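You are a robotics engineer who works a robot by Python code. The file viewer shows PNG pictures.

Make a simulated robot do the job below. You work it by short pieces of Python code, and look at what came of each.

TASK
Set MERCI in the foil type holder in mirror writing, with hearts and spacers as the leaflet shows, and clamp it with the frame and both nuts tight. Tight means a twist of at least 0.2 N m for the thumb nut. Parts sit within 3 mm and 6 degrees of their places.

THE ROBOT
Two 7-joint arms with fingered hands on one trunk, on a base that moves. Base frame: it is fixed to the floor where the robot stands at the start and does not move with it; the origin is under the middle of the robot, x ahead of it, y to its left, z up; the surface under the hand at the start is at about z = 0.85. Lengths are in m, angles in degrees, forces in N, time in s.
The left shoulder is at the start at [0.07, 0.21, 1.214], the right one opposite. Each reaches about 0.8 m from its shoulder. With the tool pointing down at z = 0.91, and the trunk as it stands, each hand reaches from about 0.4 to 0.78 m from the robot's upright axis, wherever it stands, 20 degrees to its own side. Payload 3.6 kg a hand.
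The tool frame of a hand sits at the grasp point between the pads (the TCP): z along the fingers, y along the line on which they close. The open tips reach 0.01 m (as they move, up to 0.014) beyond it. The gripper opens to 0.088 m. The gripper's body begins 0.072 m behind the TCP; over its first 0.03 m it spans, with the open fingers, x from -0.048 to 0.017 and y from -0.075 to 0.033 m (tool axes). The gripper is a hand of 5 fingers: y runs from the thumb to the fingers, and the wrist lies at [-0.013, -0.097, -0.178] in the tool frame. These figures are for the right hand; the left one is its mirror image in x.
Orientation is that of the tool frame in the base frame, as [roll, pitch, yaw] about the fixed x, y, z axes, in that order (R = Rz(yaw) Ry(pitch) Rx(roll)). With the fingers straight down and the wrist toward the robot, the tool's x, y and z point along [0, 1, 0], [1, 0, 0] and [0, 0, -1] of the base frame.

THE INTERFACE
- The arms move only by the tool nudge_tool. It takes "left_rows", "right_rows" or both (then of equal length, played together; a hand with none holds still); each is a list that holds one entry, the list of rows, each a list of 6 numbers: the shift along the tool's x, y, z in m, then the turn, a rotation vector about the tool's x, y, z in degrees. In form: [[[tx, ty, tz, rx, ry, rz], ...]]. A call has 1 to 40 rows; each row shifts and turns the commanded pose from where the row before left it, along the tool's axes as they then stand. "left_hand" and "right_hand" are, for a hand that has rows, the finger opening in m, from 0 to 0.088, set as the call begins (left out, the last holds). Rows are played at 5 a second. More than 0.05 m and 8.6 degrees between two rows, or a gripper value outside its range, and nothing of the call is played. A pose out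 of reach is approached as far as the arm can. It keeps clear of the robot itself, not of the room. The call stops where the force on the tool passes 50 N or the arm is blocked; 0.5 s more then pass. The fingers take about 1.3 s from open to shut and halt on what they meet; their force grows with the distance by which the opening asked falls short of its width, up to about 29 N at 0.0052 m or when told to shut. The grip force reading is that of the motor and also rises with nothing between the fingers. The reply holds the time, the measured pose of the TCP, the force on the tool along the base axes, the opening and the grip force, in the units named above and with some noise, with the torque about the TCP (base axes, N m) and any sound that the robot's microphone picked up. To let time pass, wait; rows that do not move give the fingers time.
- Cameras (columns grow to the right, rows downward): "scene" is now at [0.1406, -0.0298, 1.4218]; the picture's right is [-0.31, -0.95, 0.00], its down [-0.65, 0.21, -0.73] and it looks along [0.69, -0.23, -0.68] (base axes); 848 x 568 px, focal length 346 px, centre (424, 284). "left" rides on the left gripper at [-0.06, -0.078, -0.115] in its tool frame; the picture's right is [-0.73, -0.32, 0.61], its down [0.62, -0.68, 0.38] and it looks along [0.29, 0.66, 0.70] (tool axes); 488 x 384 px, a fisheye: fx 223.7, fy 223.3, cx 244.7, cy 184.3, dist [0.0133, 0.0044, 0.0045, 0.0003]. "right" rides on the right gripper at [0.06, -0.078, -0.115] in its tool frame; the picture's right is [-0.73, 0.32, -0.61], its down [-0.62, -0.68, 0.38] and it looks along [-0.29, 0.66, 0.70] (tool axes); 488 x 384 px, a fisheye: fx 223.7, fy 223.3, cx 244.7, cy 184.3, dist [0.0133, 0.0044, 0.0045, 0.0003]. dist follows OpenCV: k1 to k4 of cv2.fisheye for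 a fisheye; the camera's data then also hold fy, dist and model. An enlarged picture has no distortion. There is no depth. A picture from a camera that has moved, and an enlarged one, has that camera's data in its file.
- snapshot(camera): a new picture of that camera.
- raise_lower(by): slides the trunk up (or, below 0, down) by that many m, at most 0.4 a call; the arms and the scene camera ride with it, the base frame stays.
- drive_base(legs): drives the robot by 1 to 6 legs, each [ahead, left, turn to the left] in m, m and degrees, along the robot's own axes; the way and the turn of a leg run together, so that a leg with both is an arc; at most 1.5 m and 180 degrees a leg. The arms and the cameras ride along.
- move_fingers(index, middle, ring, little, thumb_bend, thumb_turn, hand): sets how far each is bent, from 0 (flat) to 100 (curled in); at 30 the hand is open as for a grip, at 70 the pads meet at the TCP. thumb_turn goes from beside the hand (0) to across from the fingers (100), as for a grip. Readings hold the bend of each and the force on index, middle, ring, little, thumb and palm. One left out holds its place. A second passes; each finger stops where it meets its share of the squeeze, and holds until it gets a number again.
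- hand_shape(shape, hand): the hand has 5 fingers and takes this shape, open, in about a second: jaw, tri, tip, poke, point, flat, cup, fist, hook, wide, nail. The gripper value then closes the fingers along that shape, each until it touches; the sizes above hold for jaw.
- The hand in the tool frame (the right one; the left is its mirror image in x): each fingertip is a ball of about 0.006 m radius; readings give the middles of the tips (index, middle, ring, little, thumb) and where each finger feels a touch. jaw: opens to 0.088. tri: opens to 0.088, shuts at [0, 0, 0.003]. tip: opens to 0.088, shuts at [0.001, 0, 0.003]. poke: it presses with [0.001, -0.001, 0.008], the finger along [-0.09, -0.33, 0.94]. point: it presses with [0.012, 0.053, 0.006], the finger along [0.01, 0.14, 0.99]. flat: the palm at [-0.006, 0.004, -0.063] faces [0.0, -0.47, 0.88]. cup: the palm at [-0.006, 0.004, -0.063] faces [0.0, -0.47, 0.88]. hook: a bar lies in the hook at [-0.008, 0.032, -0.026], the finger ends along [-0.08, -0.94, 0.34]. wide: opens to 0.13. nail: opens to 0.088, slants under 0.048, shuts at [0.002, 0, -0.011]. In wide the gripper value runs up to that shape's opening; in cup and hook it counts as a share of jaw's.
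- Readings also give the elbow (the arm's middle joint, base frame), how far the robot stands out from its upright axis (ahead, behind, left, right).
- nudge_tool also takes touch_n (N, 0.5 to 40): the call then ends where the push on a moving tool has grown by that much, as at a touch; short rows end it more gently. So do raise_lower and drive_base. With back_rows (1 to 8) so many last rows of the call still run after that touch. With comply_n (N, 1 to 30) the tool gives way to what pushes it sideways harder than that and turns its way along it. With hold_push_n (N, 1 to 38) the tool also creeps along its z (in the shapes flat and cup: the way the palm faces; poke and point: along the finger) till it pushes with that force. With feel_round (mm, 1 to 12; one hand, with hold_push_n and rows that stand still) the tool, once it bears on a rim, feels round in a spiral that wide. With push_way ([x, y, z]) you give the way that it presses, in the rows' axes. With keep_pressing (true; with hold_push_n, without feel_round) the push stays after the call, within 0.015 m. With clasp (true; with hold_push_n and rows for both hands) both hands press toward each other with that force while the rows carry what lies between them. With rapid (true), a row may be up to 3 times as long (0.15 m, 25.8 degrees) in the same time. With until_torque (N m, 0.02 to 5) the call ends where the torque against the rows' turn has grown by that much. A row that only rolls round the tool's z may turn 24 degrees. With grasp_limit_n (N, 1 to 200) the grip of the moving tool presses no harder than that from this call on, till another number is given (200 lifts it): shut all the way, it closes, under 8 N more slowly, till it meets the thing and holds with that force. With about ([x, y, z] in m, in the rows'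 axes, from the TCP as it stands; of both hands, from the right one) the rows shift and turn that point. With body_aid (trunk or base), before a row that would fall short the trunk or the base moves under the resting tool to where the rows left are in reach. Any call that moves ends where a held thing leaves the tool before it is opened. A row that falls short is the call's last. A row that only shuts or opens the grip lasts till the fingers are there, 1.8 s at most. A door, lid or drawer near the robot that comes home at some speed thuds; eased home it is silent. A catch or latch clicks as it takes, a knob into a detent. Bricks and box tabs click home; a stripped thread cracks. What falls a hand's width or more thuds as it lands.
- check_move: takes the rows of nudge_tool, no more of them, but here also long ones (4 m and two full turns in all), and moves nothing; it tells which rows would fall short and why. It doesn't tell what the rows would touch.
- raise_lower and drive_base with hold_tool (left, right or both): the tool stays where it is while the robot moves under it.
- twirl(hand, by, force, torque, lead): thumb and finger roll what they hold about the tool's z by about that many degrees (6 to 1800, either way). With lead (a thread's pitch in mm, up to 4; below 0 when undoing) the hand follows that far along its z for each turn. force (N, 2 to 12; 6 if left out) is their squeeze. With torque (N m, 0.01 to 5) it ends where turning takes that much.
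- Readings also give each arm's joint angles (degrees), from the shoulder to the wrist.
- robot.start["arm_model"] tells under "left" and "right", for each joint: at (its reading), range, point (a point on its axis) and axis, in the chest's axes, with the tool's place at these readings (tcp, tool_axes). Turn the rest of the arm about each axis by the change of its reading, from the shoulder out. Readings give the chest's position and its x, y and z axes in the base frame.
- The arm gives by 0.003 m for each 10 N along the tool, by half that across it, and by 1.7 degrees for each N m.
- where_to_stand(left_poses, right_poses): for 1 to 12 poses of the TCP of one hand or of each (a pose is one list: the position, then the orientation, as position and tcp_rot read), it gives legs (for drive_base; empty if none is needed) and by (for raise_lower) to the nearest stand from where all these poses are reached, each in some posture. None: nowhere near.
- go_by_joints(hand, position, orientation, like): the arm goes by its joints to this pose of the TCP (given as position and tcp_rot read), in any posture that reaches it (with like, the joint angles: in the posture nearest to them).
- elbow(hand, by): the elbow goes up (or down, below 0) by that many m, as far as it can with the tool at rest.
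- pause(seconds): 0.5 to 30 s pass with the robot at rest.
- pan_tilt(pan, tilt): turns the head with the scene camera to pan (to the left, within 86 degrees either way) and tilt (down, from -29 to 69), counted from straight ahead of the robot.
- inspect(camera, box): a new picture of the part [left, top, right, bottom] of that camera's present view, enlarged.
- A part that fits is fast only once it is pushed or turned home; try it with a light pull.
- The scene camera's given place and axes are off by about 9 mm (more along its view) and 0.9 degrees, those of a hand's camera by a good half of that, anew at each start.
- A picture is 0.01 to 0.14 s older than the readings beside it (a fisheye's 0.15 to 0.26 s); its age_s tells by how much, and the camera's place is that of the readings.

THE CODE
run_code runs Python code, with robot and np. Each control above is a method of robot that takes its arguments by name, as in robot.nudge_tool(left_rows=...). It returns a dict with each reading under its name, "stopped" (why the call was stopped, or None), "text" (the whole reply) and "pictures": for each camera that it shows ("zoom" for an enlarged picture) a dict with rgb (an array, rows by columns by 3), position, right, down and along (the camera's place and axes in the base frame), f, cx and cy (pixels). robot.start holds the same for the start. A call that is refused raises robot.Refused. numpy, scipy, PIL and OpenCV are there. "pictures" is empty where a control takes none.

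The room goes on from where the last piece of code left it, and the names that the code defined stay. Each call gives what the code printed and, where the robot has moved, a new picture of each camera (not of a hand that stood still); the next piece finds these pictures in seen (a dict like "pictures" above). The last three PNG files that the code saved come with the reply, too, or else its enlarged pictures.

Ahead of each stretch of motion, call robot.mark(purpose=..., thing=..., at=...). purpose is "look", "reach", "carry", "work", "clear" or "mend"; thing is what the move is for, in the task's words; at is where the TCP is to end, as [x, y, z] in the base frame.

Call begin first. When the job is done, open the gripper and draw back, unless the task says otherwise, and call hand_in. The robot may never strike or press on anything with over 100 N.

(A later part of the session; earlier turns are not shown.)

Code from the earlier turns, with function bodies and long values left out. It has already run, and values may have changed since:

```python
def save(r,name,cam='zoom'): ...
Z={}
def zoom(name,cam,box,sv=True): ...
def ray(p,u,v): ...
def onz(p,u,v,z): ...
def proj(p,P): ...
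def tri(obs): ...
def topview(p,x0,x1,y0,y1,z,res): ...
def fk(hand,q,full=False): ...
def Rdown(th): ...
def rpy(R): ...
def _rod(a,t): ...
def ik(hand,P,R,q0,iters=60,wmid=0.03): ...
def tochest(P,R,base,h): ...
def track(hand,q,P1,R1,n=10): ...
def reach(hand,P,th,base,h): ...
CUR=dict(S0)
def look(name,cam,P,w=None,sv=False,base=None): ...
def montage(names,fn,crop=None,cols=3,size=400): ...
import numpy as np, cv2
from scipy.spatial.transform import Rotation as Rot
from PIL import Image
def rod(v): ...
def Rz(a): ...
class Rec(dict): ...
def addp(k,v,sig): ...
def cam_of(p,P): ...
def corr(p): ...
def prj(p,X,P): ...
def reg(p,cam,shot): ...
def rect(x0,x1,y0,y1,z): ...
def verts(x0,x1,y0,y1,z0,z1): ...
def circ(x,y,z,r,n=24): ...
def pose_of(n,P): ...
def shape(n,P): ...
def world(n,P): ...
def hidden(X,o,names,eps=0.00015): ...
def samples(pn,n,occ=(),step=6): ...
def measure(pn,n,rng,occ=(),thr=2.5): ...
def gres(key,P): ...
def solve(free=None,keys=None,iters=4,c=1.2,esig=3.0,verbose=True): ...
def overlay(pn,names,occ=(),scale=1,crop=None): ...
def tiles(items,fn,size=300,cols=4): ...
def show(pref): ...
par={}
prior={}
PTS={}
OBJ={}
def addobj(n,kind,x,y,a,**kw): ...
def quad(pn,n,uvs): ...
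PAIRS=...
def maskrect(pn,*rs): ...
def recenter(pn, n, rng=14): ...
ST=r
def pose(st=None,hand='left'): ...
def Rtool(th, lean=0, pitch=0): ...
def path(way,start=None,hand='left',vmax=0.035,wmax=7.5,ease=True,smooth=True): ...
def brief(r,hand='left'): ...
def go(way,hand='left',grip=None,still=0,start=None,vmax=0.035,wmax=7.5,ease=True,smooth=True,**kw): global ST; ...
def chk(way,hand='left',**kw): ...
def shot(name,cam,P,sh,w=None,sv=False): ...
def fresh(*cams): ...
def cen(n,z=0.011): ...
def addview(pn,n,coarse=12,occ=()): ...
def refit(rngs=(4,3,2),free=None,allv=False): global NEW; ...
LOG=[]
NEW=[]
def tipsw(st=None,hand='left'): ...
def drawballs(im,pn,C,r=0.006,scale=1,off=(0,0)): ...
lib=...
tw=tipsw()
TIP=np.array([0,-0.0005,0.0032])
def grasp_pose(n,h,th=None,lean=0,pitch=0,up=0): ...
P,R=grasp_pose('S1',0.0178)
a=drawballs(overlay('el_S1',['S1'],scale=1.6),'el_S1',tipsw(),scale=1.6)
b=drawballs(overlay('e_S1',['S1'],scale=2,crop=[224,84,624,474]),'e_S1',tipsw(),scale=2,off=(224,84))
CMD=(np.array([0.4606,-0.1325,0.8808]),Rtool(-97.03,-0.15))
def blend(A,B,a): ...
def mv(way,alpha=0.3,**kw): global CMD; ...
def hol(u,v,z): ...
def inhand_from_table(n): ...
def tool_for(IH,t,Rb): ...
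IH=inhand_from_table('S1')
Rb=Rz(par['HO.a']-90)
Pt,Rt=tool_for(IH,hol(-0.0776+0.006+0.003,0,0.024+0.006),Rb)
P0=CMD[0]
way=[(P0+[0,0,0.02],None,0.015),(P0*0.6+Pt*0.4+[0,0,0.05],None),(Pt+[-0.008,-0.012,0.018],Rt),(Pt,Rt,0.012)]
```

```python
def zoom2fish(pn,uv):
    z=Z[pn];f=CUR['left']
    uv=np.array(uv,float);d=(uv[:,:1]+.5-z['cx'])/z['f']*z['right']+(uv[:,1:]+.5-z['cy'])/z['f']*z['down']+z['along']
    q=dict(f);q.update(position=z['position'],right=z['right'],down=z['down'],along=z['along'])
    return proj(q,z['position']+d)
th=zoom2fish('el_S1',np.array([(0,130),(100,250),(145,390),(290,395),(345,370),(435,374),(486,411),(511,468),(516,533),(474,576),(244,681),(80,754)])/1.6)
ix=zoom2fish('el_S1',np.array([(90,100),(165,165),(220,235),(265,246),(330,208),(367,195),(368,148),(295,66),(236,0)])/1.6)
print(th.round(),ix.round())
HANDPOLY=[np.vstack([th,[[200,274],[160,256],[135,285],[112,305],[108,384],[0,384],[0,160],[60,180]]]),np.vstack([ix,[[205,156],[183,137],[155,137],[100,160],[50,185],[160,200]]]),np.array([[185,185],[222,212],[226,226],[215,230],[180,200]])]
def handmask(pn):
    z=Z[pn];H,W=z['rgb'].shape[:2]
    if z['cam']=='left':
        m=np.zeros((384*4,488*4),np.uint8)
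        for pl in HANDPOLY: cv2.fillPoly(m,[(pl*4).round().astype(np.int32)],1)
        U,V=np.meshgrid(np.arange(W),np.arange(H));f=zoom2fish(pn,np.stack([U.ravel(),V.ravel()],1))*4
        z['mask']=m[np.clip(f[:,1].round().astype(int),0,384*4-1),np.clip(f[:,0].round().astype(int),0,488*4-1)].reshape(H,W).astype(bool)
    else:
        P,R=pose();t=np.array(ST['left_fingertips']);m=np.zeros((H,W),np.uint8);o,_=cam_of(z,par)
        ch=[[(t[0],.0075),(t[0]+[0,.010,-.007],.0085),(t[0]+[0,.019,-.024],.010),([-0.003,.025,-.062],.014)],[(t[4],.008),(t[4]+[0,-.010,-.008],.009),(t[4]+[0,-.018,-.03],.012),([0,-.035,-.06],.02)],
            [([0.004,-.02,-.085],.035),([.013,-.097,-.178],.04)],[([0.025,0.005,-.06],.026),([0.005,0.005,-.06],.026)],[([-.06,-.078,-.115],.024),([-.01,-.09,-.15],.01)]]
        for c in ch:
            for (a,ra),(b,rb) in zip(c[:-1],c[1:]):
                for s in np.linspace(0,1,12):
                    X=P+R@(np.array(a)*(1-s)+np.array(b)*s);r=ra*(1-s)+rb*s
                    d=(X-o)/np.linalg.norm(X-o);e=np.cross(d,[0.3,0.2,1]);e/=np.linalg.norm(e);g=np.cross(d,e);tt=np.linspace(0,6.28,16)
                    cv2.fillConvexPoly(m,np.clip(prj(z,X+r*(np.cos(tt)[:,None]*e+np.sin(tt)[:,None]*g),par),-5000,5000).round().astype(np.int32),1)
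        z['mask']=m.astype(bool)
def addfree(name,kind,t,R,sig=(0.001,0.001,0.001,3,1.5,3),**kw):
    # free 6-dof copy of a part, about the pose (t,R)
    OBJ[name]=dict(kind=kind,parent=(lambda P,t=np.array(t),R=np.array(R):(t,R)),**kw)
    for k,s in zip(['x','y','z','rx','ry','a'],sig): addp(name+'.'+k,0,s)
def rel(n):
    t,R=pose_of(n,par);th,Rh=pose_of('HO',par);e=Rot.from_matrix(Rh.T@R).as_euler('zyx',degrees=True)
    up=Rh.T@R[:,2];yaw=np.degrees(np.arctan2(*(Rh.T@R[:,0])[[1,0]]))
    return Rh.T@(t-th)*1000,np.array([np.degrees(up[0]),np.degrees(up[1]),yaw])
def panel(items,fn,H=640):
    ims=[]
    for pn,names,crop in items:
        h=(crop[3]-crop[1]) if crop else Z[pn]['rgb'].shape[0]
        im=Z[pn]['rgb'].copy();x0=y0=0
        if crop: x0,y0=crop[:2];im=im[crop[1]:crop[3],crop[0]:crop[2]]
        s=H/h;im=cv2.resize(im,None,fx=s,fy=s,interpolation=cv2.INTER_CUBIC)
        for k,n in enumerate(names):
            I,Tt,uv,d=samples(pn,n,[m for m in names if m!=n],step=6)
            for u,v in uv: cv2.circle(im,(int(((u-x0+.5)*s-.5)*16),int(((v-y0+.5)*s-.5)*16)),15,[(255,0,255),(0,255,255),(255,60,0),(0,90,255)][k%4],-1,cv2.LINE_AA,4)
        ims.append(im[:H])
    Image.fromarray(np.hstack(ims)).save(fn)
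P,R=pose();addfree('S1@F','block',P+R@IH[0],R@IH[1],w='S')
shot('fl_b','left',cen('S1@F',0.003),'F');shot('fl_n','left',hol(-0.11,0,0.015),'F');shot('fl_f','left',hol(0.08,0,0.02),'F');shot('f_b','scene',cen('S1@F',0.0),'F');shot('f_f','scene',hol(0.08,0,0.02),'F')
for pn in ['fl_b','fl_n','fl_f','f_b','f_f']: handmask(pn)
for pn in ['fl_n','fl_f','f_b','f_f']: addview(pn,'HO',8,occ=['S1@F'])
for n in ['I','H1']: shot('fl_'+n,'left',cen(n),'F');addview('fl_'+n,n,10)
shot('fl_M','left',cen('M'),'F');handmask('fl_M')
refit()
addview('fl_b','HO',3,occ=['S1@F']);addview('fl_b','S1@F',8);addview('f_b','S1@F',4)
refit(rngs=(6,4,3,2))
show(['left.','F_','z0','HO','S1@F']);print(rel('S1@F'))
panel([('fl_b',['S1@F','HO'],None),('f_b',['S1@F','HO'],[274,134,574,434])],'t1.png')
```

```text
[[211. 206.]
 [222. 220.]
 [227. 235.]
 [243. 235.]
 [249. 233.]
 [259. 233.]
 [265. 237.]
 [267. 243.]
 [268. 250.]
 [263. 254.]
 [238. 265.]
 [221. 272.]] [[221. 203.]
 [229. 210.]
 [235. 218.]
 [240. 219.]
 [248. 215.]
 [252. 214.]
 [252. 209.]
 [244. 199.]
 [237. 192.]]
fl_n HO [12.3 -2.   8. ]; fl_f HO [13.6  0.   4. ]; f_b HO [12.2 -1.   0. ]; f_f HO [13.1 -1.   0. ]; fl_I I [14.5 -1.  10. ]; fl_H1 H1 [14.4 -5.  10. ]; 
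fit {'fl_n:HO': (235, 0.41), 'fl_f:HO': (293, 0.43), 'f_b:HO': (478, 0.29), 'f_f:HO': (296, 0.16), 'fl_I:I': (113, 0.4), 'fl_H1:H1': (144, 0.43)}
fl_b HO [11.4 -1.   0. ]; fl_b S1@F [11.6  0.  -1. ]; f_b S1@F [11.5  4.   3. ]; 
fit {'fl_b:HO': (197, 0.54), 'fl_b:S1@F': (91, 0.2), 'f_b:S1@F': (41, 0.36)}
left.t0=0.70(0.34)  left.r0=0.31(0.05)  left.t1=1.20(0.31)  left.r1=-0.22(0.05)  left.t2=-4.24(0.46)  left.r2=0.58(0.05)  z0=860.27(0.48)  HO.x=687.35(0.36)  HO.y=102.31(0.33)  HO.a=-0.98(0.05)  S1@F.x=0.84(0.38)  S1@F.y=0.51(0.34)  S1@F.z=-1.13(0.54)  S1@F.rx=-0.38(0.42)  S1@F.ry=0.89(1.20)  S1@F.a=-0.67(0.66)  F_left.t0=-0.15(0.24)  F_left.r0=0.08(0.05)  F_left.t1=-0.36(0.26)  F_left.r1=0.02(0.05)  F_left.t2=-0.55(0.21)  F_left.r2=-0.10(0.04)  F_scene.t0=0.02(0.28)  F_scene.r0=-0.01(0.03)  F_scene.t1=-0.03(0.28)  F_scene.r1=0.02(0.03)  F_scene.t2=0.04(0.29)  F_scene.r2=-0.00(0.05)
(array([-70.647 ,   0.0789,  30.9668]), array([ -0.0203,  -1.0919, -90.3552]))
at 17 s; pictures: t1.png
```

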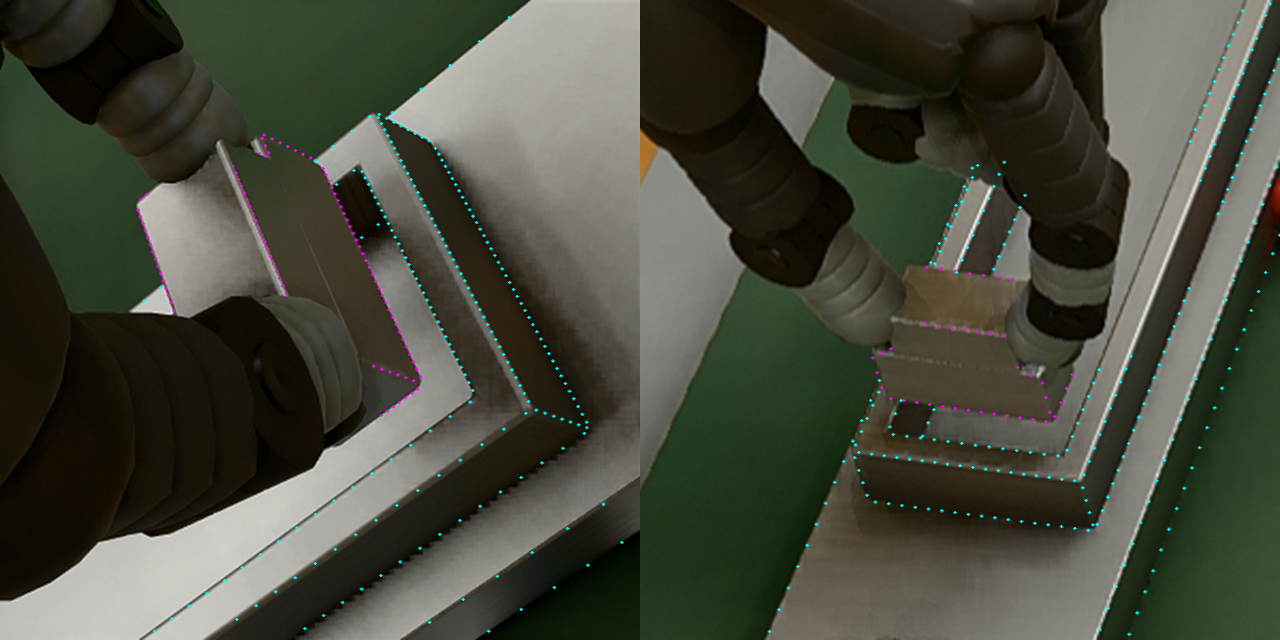

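```python
def set_inhand(n):
    global IH
    P,R=pose();t,Rb=pose_of(n,par);IH=(R.T@(t-P),R.T@Rb)
def now_rel():
    P,R=pose();t=P+R@IH[0];Rb=R@IH[1];th,Rh=pose_of('HO',par);up=Rh.T@Rb[:,2]
    print('   block in holder',Rh.T@(t-th)*1000,'tilt',np.degrees(up[:2]),'yaw',round(np.degrees(np.arctan2(*(Rh.T@Rb[:,0])[[1,0]])),2))
set_inhand('S1@F');now_rel()
CMD=pose()
Rb=Rz(par['HO.a']-90)
A=tool_for(IH,hol(-0.069,0,0.027),Rb);B=tool_for(IH,hol(-0.069,0,0.0155),Rb)
r=mv([(A[0],A[1],0.004),(B[0],B[1],0.004)],still=2,touch_n=3);now_rel()
```

```text
block in holder [-70.647    0.0789  30.9668] tilt [-0.0203 -1.0919] yaw -90.36
t 18.2 pos [0.6175 0.1029 0.8957] rot [179.1, -1.1, -0.8] F [0.8, 0.4, 0.3] T [0.0, 0.02, 0.04] gap 0.0173 grip 12.2 ff [10.3, 0.1, 0.0, 0.0, 10.3, 0.0] stopped None
   tips [-0.0001, 0.0154, 0.0031] [-0.0005, -0.0142, 0.0018] q [80.7, 71.4, -104.3, 78.1, 133.9, -56.9, -88.1] chest [0.0447, -0.1305, 1.2144]
   | left_mean force: [0.08, 0.14, -0.35]
   | left_touch: [[-0.0001, 0.0112, 0.003], -, -, -, [0.0001, -0.0103, 0.0015]]
   | right_mean force: [-0.49, -0.5, -0.01]
   | left joints allow a turn about the tool's z of: [40.0, -40.0]
   err mm [ 0.241  -0.6835 -0.9359] deg [ 0.0896 -0.2249 -0.3707]
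   block in holder [-68.6665  -0.6526  14.5685] tilt [-0.2236 -0.0927] yaw -90.37
at 18 s; pictures: scene, left
```

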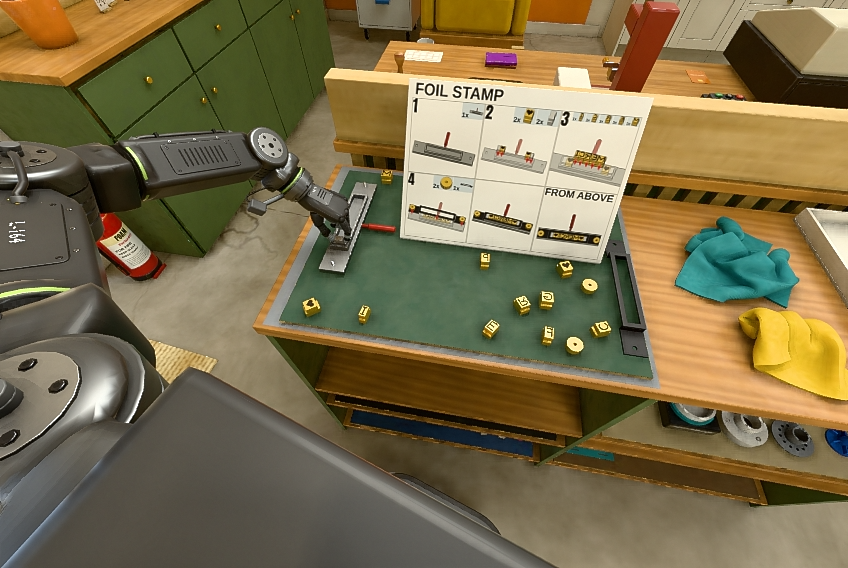

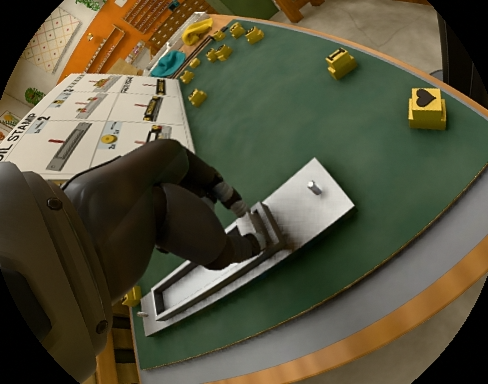

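```python
B=tool_for(IH,hol(-0.0724,0,0.0142),Rb)
r=mv([(B[0],B[1],0.0012)],still=3,touch_n=2.5);now_rel()
fresh('left','scene')
P,R=pose();addfree('S1@G','block',P+R@IH[0],R@IH[1],w='S',sig=(0.0005,0.0005,0.0005,1,1,1))
shot('gl_b','left',cen('S1@G',0.01),'G');shot('g_b','scene',cen('S1@G',0.01),'G')
for pn in ['gl_b','g_b']: handmask(pn)
panel([('gl_b',['S1@G','HO'],None),('g_b',['S1@G','HO'],[274,134,574,434])],'t1.png')
```

```text
t 20.0 pos [0.6144 0.1033 0.8955] rot [179.0, -1.1, -0.3] F [1.7, -0.6, 0.1] T [0.04, 0.02, 0.0] gap 0.0173 grip 12.3 ff [10.6, 0.0, 0.0, 0.0, 10.1, 0.1] stopped None
   tips [-0.0001, 0.0154, 0.0031] [-0.0005, -0.0142, 0.0018] q [80.6, 72.1, -104.2, 79.2, 133.6, -56.3, -87.4] chest [0.0447, -0.1306, 1.2144]
   | left_mean force: [0.12, -0.31, 0.07]
   | left_touch: [[0.0005, 0.0109, 0.0031], -, -, -, [0.0002, -0.0104, 0.0021]]
   | right_mean force: [-0.19, -0.21, 0.18]
   | left joints allow a turn about the tool's z of: [40.0, -40.0]
   err mm [ 0.5405 -0.3417  0.1641] deg [-0.0094 -0.2238  0.1276]
   block in holder [-71.7721  -0.3319  14.3686] tilt [-0.224   0.0053] yaw -89.87
at 20 s; pictures: scene, left, t1.png
```

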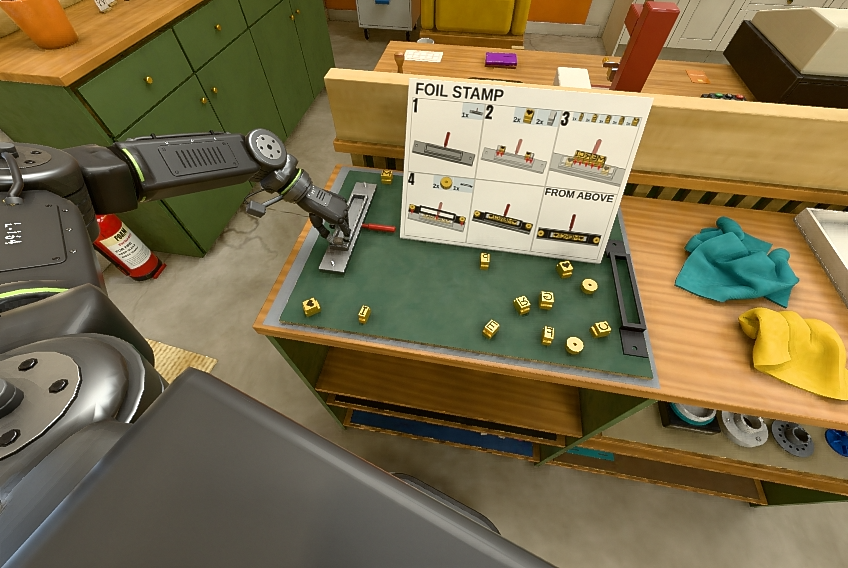

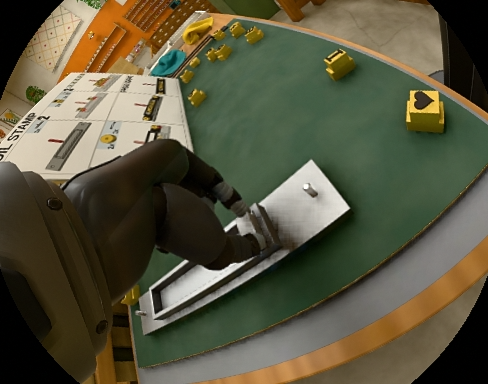

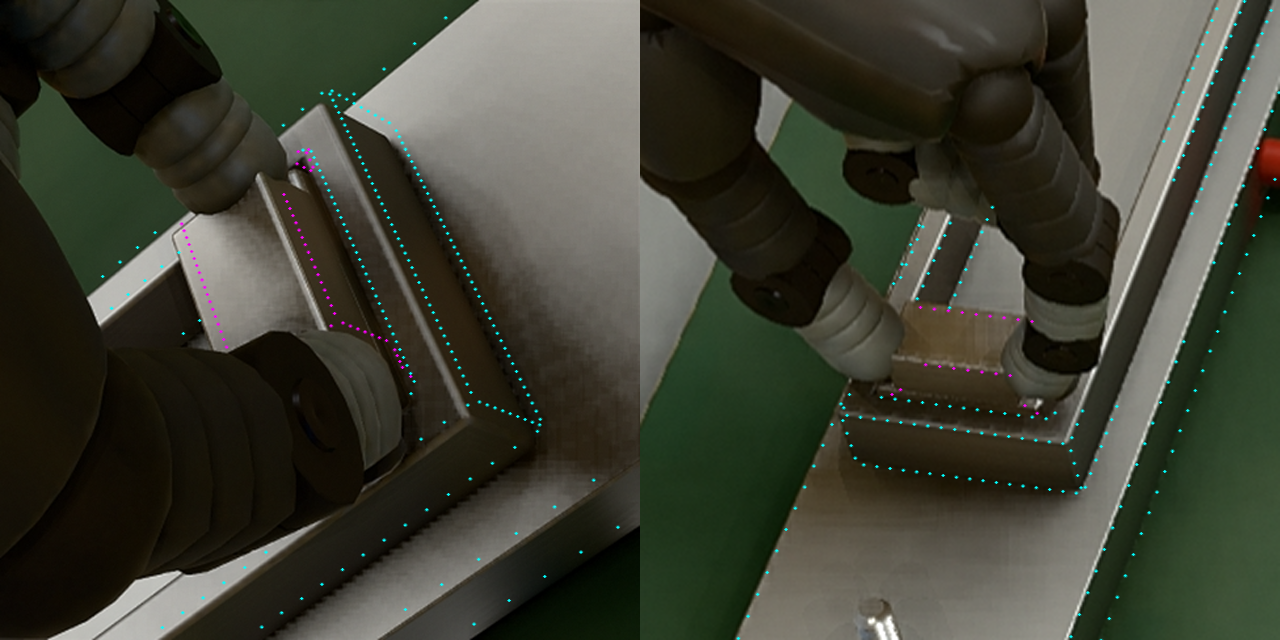

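```python
P,R=pose()
for i in range(3):
    p=robot.snapshot(camera='left');pp=p['pictures']['left']
    print(R.T@(pp['position']-P),pp['position'],pp['along'],pp['right'],p.get('left_position'))
shot('gl_n','left',hol(-0.12,0,0.015),'G');shot('gl_f','left',hol(0.08,0,0.02),'G')
for pn in ['gl_n','gl_f']: handmask(pn)
for pn in ['gl_n','gl_f','g_b','gl_b']: addview(pn,'HO',14 if pn[1]=='l' else 4,occ=['S1@G'])
for n in ['I','H1','P']: shot('gl_'+n,'left',cen(n),'G');addview('gl_'+n,n,14)
refit()
show(['left.','D_l','F_l','G_','z0','HO','h.']);
panel([('gl_b',['S1@G','HO'],None),('gl_n',['HO'],None)],'t1.png')
panel([('gl_f',['HO'],None),('gl_H1',['H1'],None)],'t2.png')
```

```text
[-0.0596 -0.0794 -0.1147] [0.5531 0.185  1.0076] [ 0.2982 -0.6722 -0.6776] [-0.7132  0.3149 -0.6262] None
[-0.0596 -0.0794 -0.1147] [0.5531 0.185  1.0076] [ 0.2982 -0.6722 -0.6776] [-0.7132  0.3149 -0.6262] None
[-0.0596 -0.0794 -0.1147] [0.5531 0.185  1.0076] [ 0.2982 -0.6722 -0.6776] [-0.7132  0.3149 -0.6262] None
gl_n HO [13.9 -3.  10. ]; gl_f HO [13.8 -1.   7. ]; g_b HO [12.1  0.  -1. ]; gl_b HO [11.2 -3.  10. ]; gl_I I [14.3 -2.   4. ]; gl_H1 H1 [14.7 -2.   6. ]; gl_P P [13.9 -2.   3. ]; 
fit {'gl_n:HO': (160, 0.31), 'gl_f:HO': (292, 0.38), 'g_b:HO': (439, 0.28), 'gl_b:HO': (150, 0.57), 'gl_I:I': (115, 0.46), 'gl_H1:H1': (154, 0.38), 'gl_P:P': (66, 0.48)}
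left.t0=0.67(0.33)  left.r0=0.31(0.05)  left.t1=0.92(0.29)  left.r1=-0.21(0.04)  left.t2=-4.18(0.44)  left.r2=0.63(0.04)  z0=860.09(0.47)  h.L=270.67(0.27)  h.W=51.59(0.07)  h.hp=12.04(0.09)  h.Lo=164.83(0.20)  h.Wo=37.93(0.06)  h.Li=155.57(0.20)  h.Wi=29.57(0.06)  h.hw=24.09(0.09)  h.sp=243.47(0.56)  h.sh=25.15(0.40)  h.hf=12.18(0.13)  HO.x=687.80(0.33)  HO.y=102.33(0.31)  HO.a=-1.00(0.05)  D_left.t0=-0.07(0.23)  D_left.r0=-0.01(0.04)  D_left.t1=0.45(0.22)  D_left.r1=0.01(0.05)  D_left.t2=0.12(0.24)  D_left.r2=0.00(0.04)  F_left.t0=-0.34(0.20)  F_left.r0=0.06(0.04)  F_left.t1=0.17(0.21)  F_left.r1=0.03(0.04)  F_left.t2=-0.55(0.17)  F_left.r2=-0.10(0.03)  G_left.t0=0.30(0.20)  G_left.r0=0.01(0.04)  G_left.t1=-0.76(0.21)  G_left.r1=-0.01(0.04)  G_left.t2=0.08(0.17)  G_left.r2=0.02(0.03)  G_scene.t0=0.03(0.28)  G_scene.r0=-0.01(0.03)  G_scene.t1=0.00(0.28)  G_scene.r1=0.01(0.03)  G_scene.t2=0.02(0.29)  G_scene.r2=-0.01(0.05)
at 20 s; pictures: t1.png, t2.png
```

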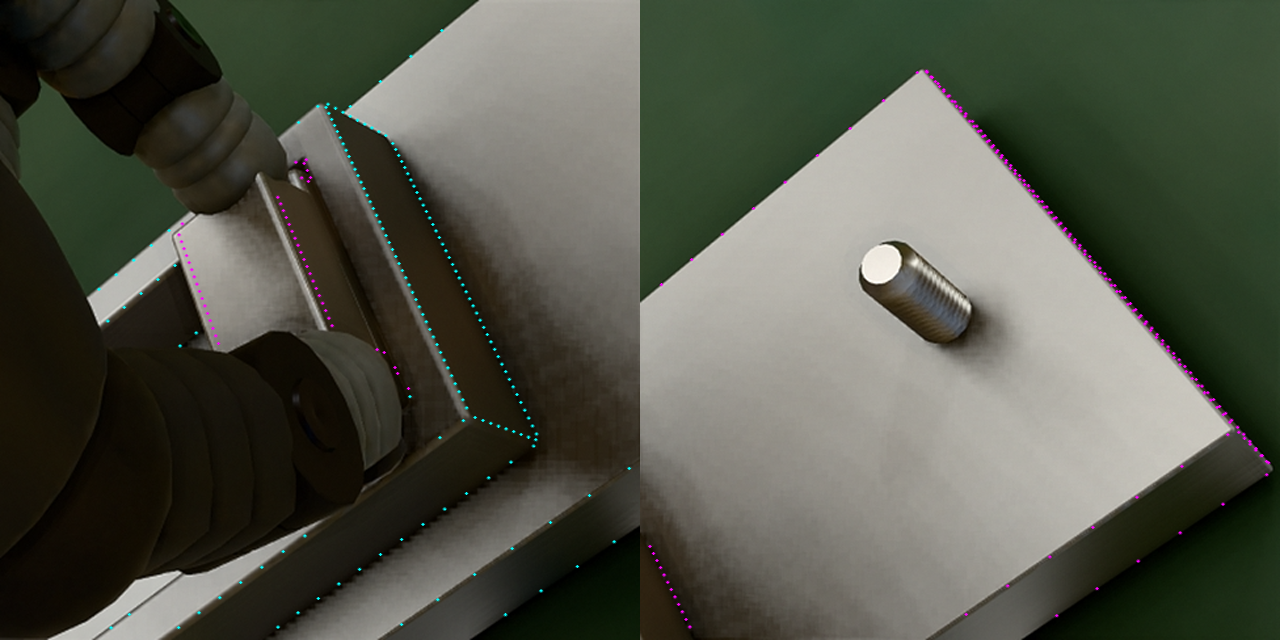

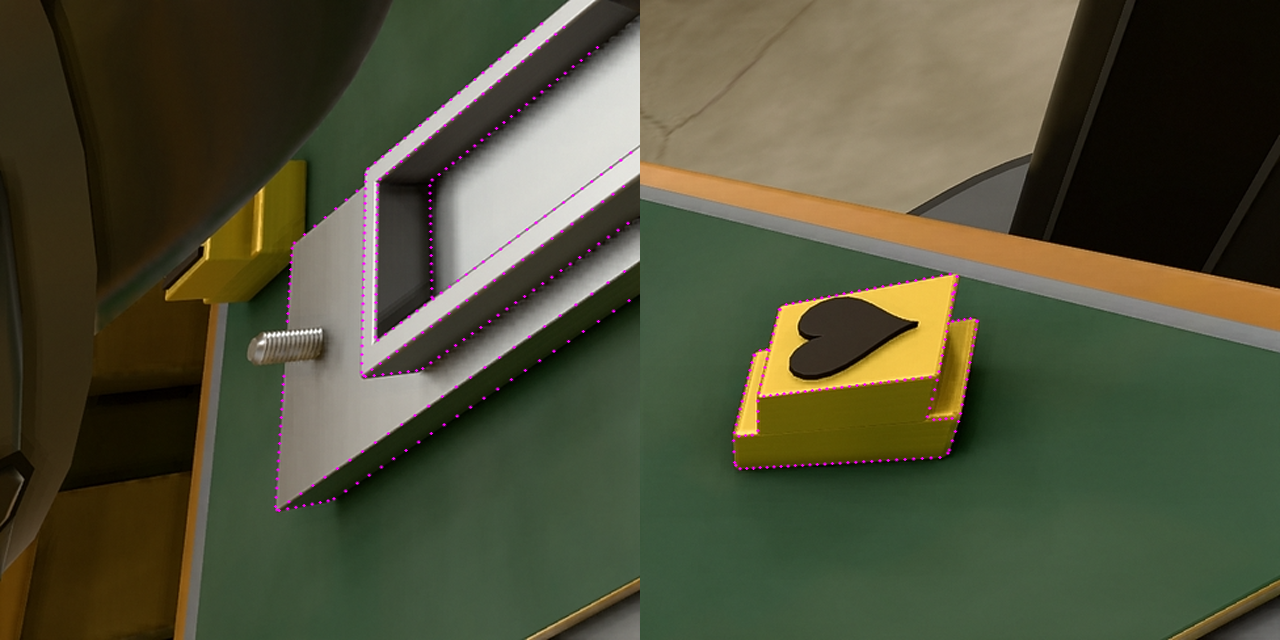

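```python
for pn,st in [('lh1',robot.start),('dl_S1',LOG[0]),('el_S1',LOG[3]),('fl_b',LOG[4]),('gl_b',LOG[6])]:
    P,R=pose(st);z=Z[pn];Rc=np.stack([z['right'],z['down'],z['along']],1)
    print(pn,R.T@(z['position']-P)*1000,Rot.from_matrix(R.T@Rc).as_euler('xyz',degrees=True),z['age_s'])
for st in LOG:
    p,r_=fk('left',st['left_joint angles']);C=np.array(st['chest axes']).T;P,R=pose(st)
    print((C@p+st['chest position']-P)*1000,Rot.from_matrix(C@r_@R.T).as_rotvec(degrees=True))
r=robot.snapshot(camera='left');print(r['text']);print(r.keys())
```

```text
lh1 [ -60.6648  -77.9031 -113.6288] [  28.9899  -37.417  -156.0871] 0.229
dl_S1 [ -60.6849  -77.2052 -115.0292] [  28.8379  -37.4822 -156.0255] 0.234
el_S1 [ -61.0435  -76.4175 -115.2706] [  28.6409  -37.3308 -156.0379] 0.216
fl_b [ -60.7125  -77.633  -113.3323] [  28.7924  -37.6061 -155.9327] 0.242
gl_b [ -59.5635  -79.3888 -114.6673] [  29.0343  -37.363  -156.1175] 0.236
[-2.8178 -0.416  -0.2871] [-0.1012 -0.1859 -0.0335]
[-3.5967  0.1932  0.215 ] [-0.1633 -0.2475 -0.0283]
[-2.7435  0.5352  0.2613] [ 0.0691 -0.2106  0.1024]
[-2.582   0.5703  0.3222] [ 0.0976 -0.1424  0.1417]
[-0.7036  0.1671  1.1534] [-0.1499 -0.2581  0.0411]
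[-0.688   1.0338  1.1624] [-0.1847 -0.153   0.0625]
[-0.5428  0.6162  1.5694] [-0.1727 -0.118   0.0519]
taken
dict_keys(['stopped', 'text', 'taken', 'pictures'])
at 20 s; pictures: none, as the robot has not moved
```

```python
NOM_t=np.array([-0.0603,-0.0778,-0.1146]);NOM_R=Rot.from_euler('xyz',[28.86,-37.44,-156.04],degrees=True).as_matrix()
SHOT={}
def regleft(sh,p,st):
    R=np.stack([p['right'],p['down'],p['along']],1);U,_,Vt=np.linalg.svd(R);R=U@Vt
    SHOT[sh]=(np.array(p['position']),R);P,Rt=pose(st)
    dt=R.T@(P+Rt@NOM_t-p['position'])/2;dr=Rot.from_matrix(R.T@Rt@NOM_R).as_rotvec(degrees=True)/2
    for i in range(3):
        for k,v,s in (('%s_left.t%d'%(sh,i),dt[i],0.00045),('%s_left.r%d'%(sh,i),dr[i],0.07)):
            prior[k]=(v,s);par.setdefault(k,v)
def tool_of(sh,P=None):
    P=par if P is None else P;o,R=SHOT[sh]
    o=o+R@np.array([P['%s_left.t%d'%(sh,i)] for i in range(3)]);R=R@rod(np.radians([P['%s_left.r%d'%(sh,i)] for i in range(3)]))
    Rt=R@NOM_R.T;return o-Rt@NOM_t,Rt
def reg(p,cam,shot):
    p['cam']=cam;p['shot']=shot+'_'+cam
    if p['shot']+'.t0' not in par:
        if cam=='left': regleft(shot,p,ST)
        else:
            for i in range(3): addp(p['shot']+'.t%d'%i,0,0.0008);addp(p['shot']+'.r%d'%i,0,0.08)
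for k in prior:
    if '_scene.' in k or '_right.' in k or k.startswith('B_left'): prior[k]=(0,0.0008 if '.t' in k else 0.08)
for sh,pn,st in [('A','lh1',robot.start),('D','dl_S1',LOG[0]),('E','el_S1',LOG[3]),('F','fl_b',LOG[4]),('G','gl_b',LOG[6])]: regleft(sh,Z[pn],st)
lib=lib.replace("if o['kind']=='pt': return o['P'],np.eye(3)","if o['kind']=='pt':\n        t,R=tool_of(o['sh'],P);return t+R@o['P'],R")
lib=lib.replace("def reg(p,cam,shot):","def reg_old(p,cam,shot):");exec(lib)
OBJ['ptI_D'].update(sh='D',P=np.array(LOG[0]['left_fingertips'][0]));OBJ['ptT_D'].update(sh='D',P=np.array(LOG[0]['left_fingertips'][4]))
def addheld(name,kind,sh,IH,sig=(0.001,0.001,0.001,3,1.5,3),**kw):
    def par_(P,sh=sh,IH=IH):
        t,R=tool_of(sh,P);return t+R@IH[0],R@IH[1]
    OBJ[name]=dict(kind=kind,parent=par_,**kw)
    for k,s in zip(['x','y','z','rx','ry','a'],sig): addp(name+'.'+k,0,s)
def get_inhand(n,sh):
    P,R=tool_of(sh);t,Rb=pose_of(n,par);return R.T@(t-P),R.T@Rb
IHF=get_inhand('S1@F','F')
addheld('S1@F','block','F',IHF,w='S');addheld('S1@G','block','G',IHF,w='S',sig=(0.0005,0.0005,0.0005,1.5,1,1))
handmask('el_S1');addview('el_S1','S1',6);NEW.pop();PAIRS.pop();PTS.pop(('el_S1','S1'))
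solve(iters=2)
addview('gl_b','S1@G',5,occ=['HO']);addview('g_b','S1@G',2,occ=['HO'])
refit(allv=True)
show(['scene','left.','D_l','F_l','G_l','z0','HO','h.','lb','lt','hs','w.S'])
for sh in 'FG': ih=get_inhand('S1@'+sh,sh);print(sh,ih[0]*1000,rpy(ih[1]),rel('S1@'+sh))
for sh,i in (('D',0),('F',4),('G',6)): print(sh,(tool_of(sh)[0]-pose(LOG[i])[0])*1000)
panel([('gl_b',['S1@G','HO'],None),('g_b',['S1@G','HO'],[274,134,574,434])],'t1.png')
```

```text
el_S1 S1 [12.9 -4.  -6. ]; n 15463 median|r| 0.256
gl_b S1@G [13.2 -4.  -3. ]; g_b S1@G [ 8.5  2.  -1. ]; 
fit {'gl_b:S1@G': (45, 0.37), 'g_b:S1@G': (21, 0.43)}
scene.t0=7.22(0.73)  scene.r0=0.51(0.05)  scene.t1=-2.73(0.65)  scene.r1=-0.32(0.07)  scene.t2=-15.96(0.86)  scene.r2=-0.46(0.07)  left.t0=0.54(0.27)  left.r0=0.37(0.06)  left.t1=0.90(0.30)  left.r1=-0.19(0.05)  left.t2=-3.91(0.43)  left.r2=0.66(0.06)  z0=860.24(0.48)  lb=27.68(0.07)  lt=20.65(0.06)  hs=19.13(0.14)  w.S=11.73(0.08)  h.L=270.46(0.36)  h.W=51.56(0.08)  h.hp=12.04(0.09)  h.Lo=164.64(0.25)  h.Wo=37.90(0.07)  h.Li=155.53(0.24)  h.Wi=29.57(0.07)  h.hw=24.08(0.09)  h.sp=243.30(0.60)  h.sh=25.15(0.40)  h.hf=12.16(0.13)  HO.x=687.73(0.43)  HO.y=101.75(0.40)  HO.a=-1.04(0.08)  D_left.t0=-0.09(0.33)  D_left.r0=0.02(0.05)  D_left.t1=0.60(0.32)  D_left.r1=0.01(0.05)  D_left.t2=0.16(0.33)  D_left.r2=-0.01(0.05)  F_left.t0=-0.60(0.28)  F_left.r0=0.06(0.05)  F_left.t1=-0.02(0.29)  F_left.r1=0.05(0.05)  F_left.t2=-0.53(0.26)  F_left.r2=-0.12(0.04)  G_left.t0=0.10(0.28)  G_left.r0=-0.05(0.04)  G_left.t1=-1.15(0.29)  G_left.r1=0.00(0.04)  G_left.t2=0.16(0.26)  G_left.r2=0.03(0.04)
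F [ 1.4153  0.0455 20.7133] [179.0317  -1.3925  90.4961] (array([-70.4885,   0.0274,  30.775 ]), array([  0.0214,  -1.4369, -90.2615]))
G [ 1.42   -0.2569 20.2188] [179.3581  -0.9497  90.0243] (array([-71.8088,   0.7356,  15.3633]), array([ -0.3658,   0.0959, -89.3041]))
D [ 0.1015 -0.3697  0.1933]
F [-0.1036 -0.1791 -0.3969]
G [-0.2304  0.6192  0.2961]
at 20 s; pictures: t1.png
```

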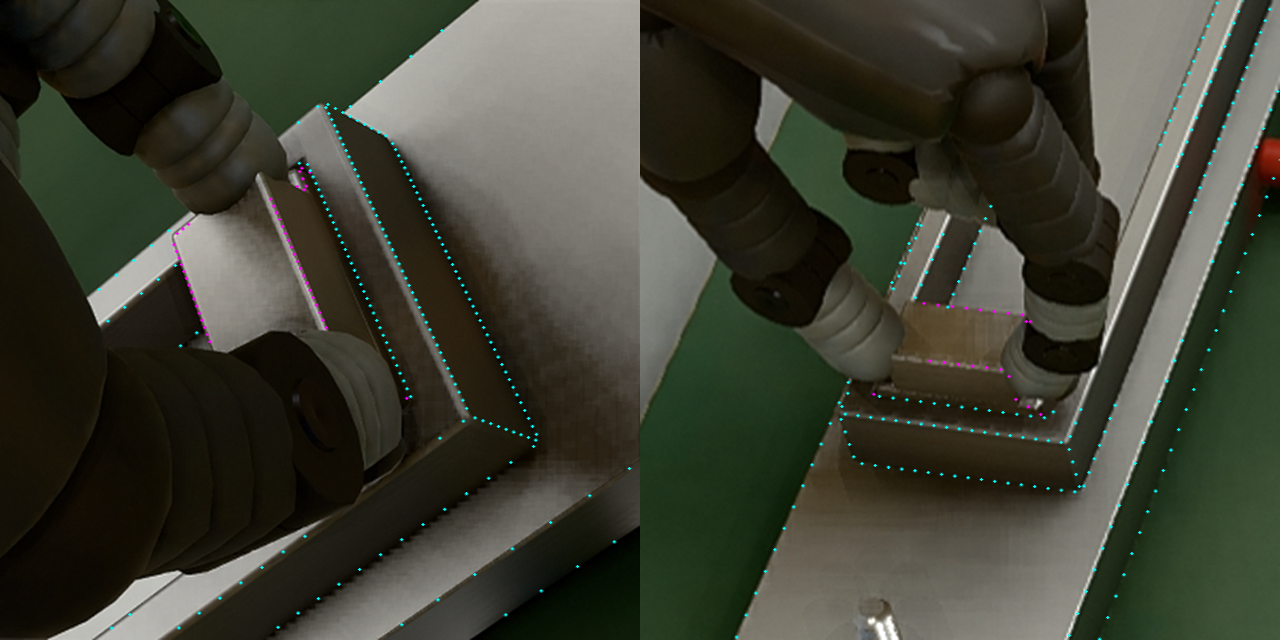

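```python
CMD=(tool_of('G')[0]+[-0.0003,0,0],tool_of('G')[1])
r=mv([(CMD[0]+[0,-0.0004,-0.003],None,0.001)],still=3,touch_n=2.5,alpha=0.1)
```

```text
t 21.4 pos [0.6139 0.1039 0.8948] rot [179.0, -1.1, -0.3] F [1.3, 0.0, 0.4] T [0.0, 0.02, 0.03] gap 0.0174 grip 12.0 ff [10.2, 0.1, 0.1, 0.0, 10.4, 0.1] stopped stopped in row 5 (left hand): the force on the tool changed by as much as was asked; the commanded pose now lies on the row's line, as far along as the tool got
   tips [0.0, 0.0136, 0.0026] [-0.0012, -0.0138, 0.0023] q [80.4, 72.0, -104.1, 79.1, 133.5, -56.3, -87.4] chest [0.0449, -0.1305, 1.2144]
   | left_touch: [[0.0001, 0.011, 0.003], -, -, -, [-0.0006, -0.01, 0.0019]]
   | left joints allow a turn about the tool's z of: [40.0, -40.0]
   | stopped in row 5 (left hand): the force on the tool changed by as much as was asked; the commanded pose now lies on the row's line, as far along as the tool got
   err mm [0.0304 0.3808 2.0039] deg [ 0.0499 -0.0942  0.0224]
at 21 s; pictures: scene
```

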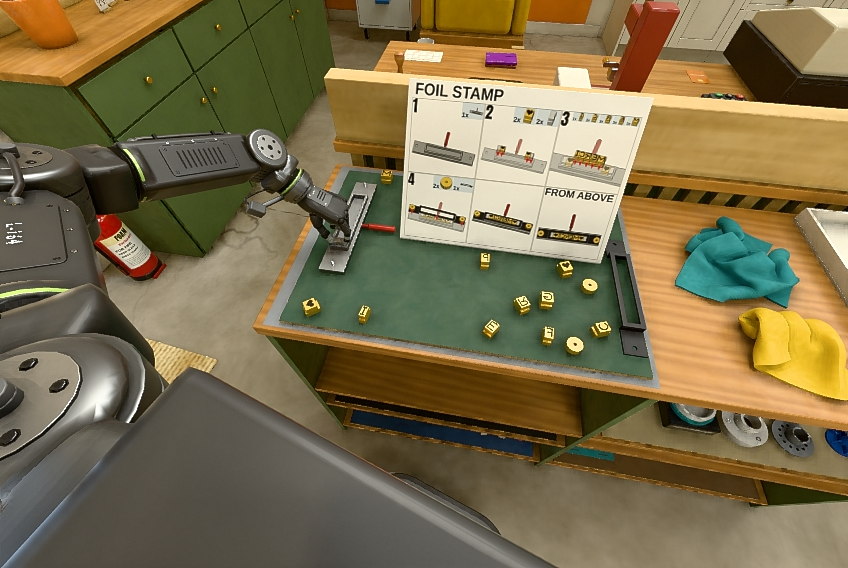

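```python
robot.mark(purpose="clear", thing="spacer", at=list(CMD[0]+[0,0,0.025]))
r=mv([],grip=0.032,still=1)
P,R=grasp_pose('H1',0.019);robot.mark(purpose="reach", thing="heart", at=list(P))
P0=CMD[0]
way=[(P0+[0,0,0.018],None,0.012),(P0*0.55+P*0.45+[0,0,0.045],blend(CMD,(P,R),0.5)[1]),(P+[0,0,0.022],R)]
r=mv(way,still=1,alpha=0.3)
fresh('left','scene')
shot('hl_H1','left',cen('H1'),'H');handmask('hl_H1');addview('hl_H1','H1',14)
shot('hl_I','left',cen('I'),'H');handmask('hl_I')
shot('h_H1','scene',cen('H1'),'H');handmask('h_H1');addview('h_H1','H1',5)
shot('h_b','scene',hol(-0.07,0,0.02),'H');handmask('h_b')
refit();show(['H1','H_'])
panel([('hl_H1',['H1'],None),('h_b',['HO'],[274,134,574,434])],'t1.png')
```

```text
t 23.1 pos [0.6136 0.1039 0.8949] rot [179.0, -1.1, -0.3] F [0.6, 0.2, 0.3] T [0.02, -0.02, -0.01] gap 0.0322 grip 0.2 ff [0.0, 0.0, 0.0, 0.0, 0.0, 0.0] stopped None
   tips [-0.0004, 0.0213, 0.0023] [-0.0004, -0.0217, 0.0026] q [80.4, 72.0, -104.1, 79.1, 133.5, -56.3, -87.4] chest [0.0446, -0.1305, 1.2144]
   | left_mean force: [0.01, -0.15, 0.0]
   | right_mean force: [-0.24, -0.13, -0.08]
   | left joints allow a turn about the tool's z of: [40.0, -40.0]
   err mm [-0.3  0.   0.1] deg [0. 0. 0.]
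t 25.5 pos [0.4656 0.1137 0.9043] rot [180.0, 0.4, 36.9] F [-0.4, 0.2, 0.5] T [0.02, 0.01, 0.02] gap 0.0326 grip 0.0 ff [0.1, 0.0, 0.1, 0.1, 0.0, 0.0] stopped None
   tips [-0.0004, 0.0213, 0.0023] [-0.0004, -0.0217, 0.0026] q [76.4, 105.0, -106.9, 127.7, 86.9, -28.4, -19.8] chest [0.043, -0.1312, 1.211]
   | left joints allow a turn about the tool's z of: [120.0, 0.0]
   err mm [ 0.2318 -0.7619 -0.1407] deg [-0.2408  0.3194 -0.2182]
hl_H1 H1 [13.2  5.  -3. ]; h_H1 H1 [14.8 -1.   0. ]; 
fit {'hl_H1:H1': (158, 0.34), 'h_H1:H1': (105, 0.29)}
H1.x=464.96(0.33)  H1.y=114.73(0.31)  H1.a=-52.84(0.20)  H_left.t0=-0.36(0.29)  H_left.r0=-0.04(0.06)  H_left.t1=0.45(0.29)  H_left.r1=-0.05(0.06)  H_left.t2=0.15(0.39)  H_left.r2=0.04(0.07)  H_scene.t0=0.03(0.66)  H_scene.r0=0.00(0.06)  H_scene.t1=-0.03(0.64)  H_scene.r1=0.01(0.06)  H_scene.t2=0.11(0.78)  H_scene.r2=0.00(0.08)
at 25 s; pictures: scene, left, t1.png
```

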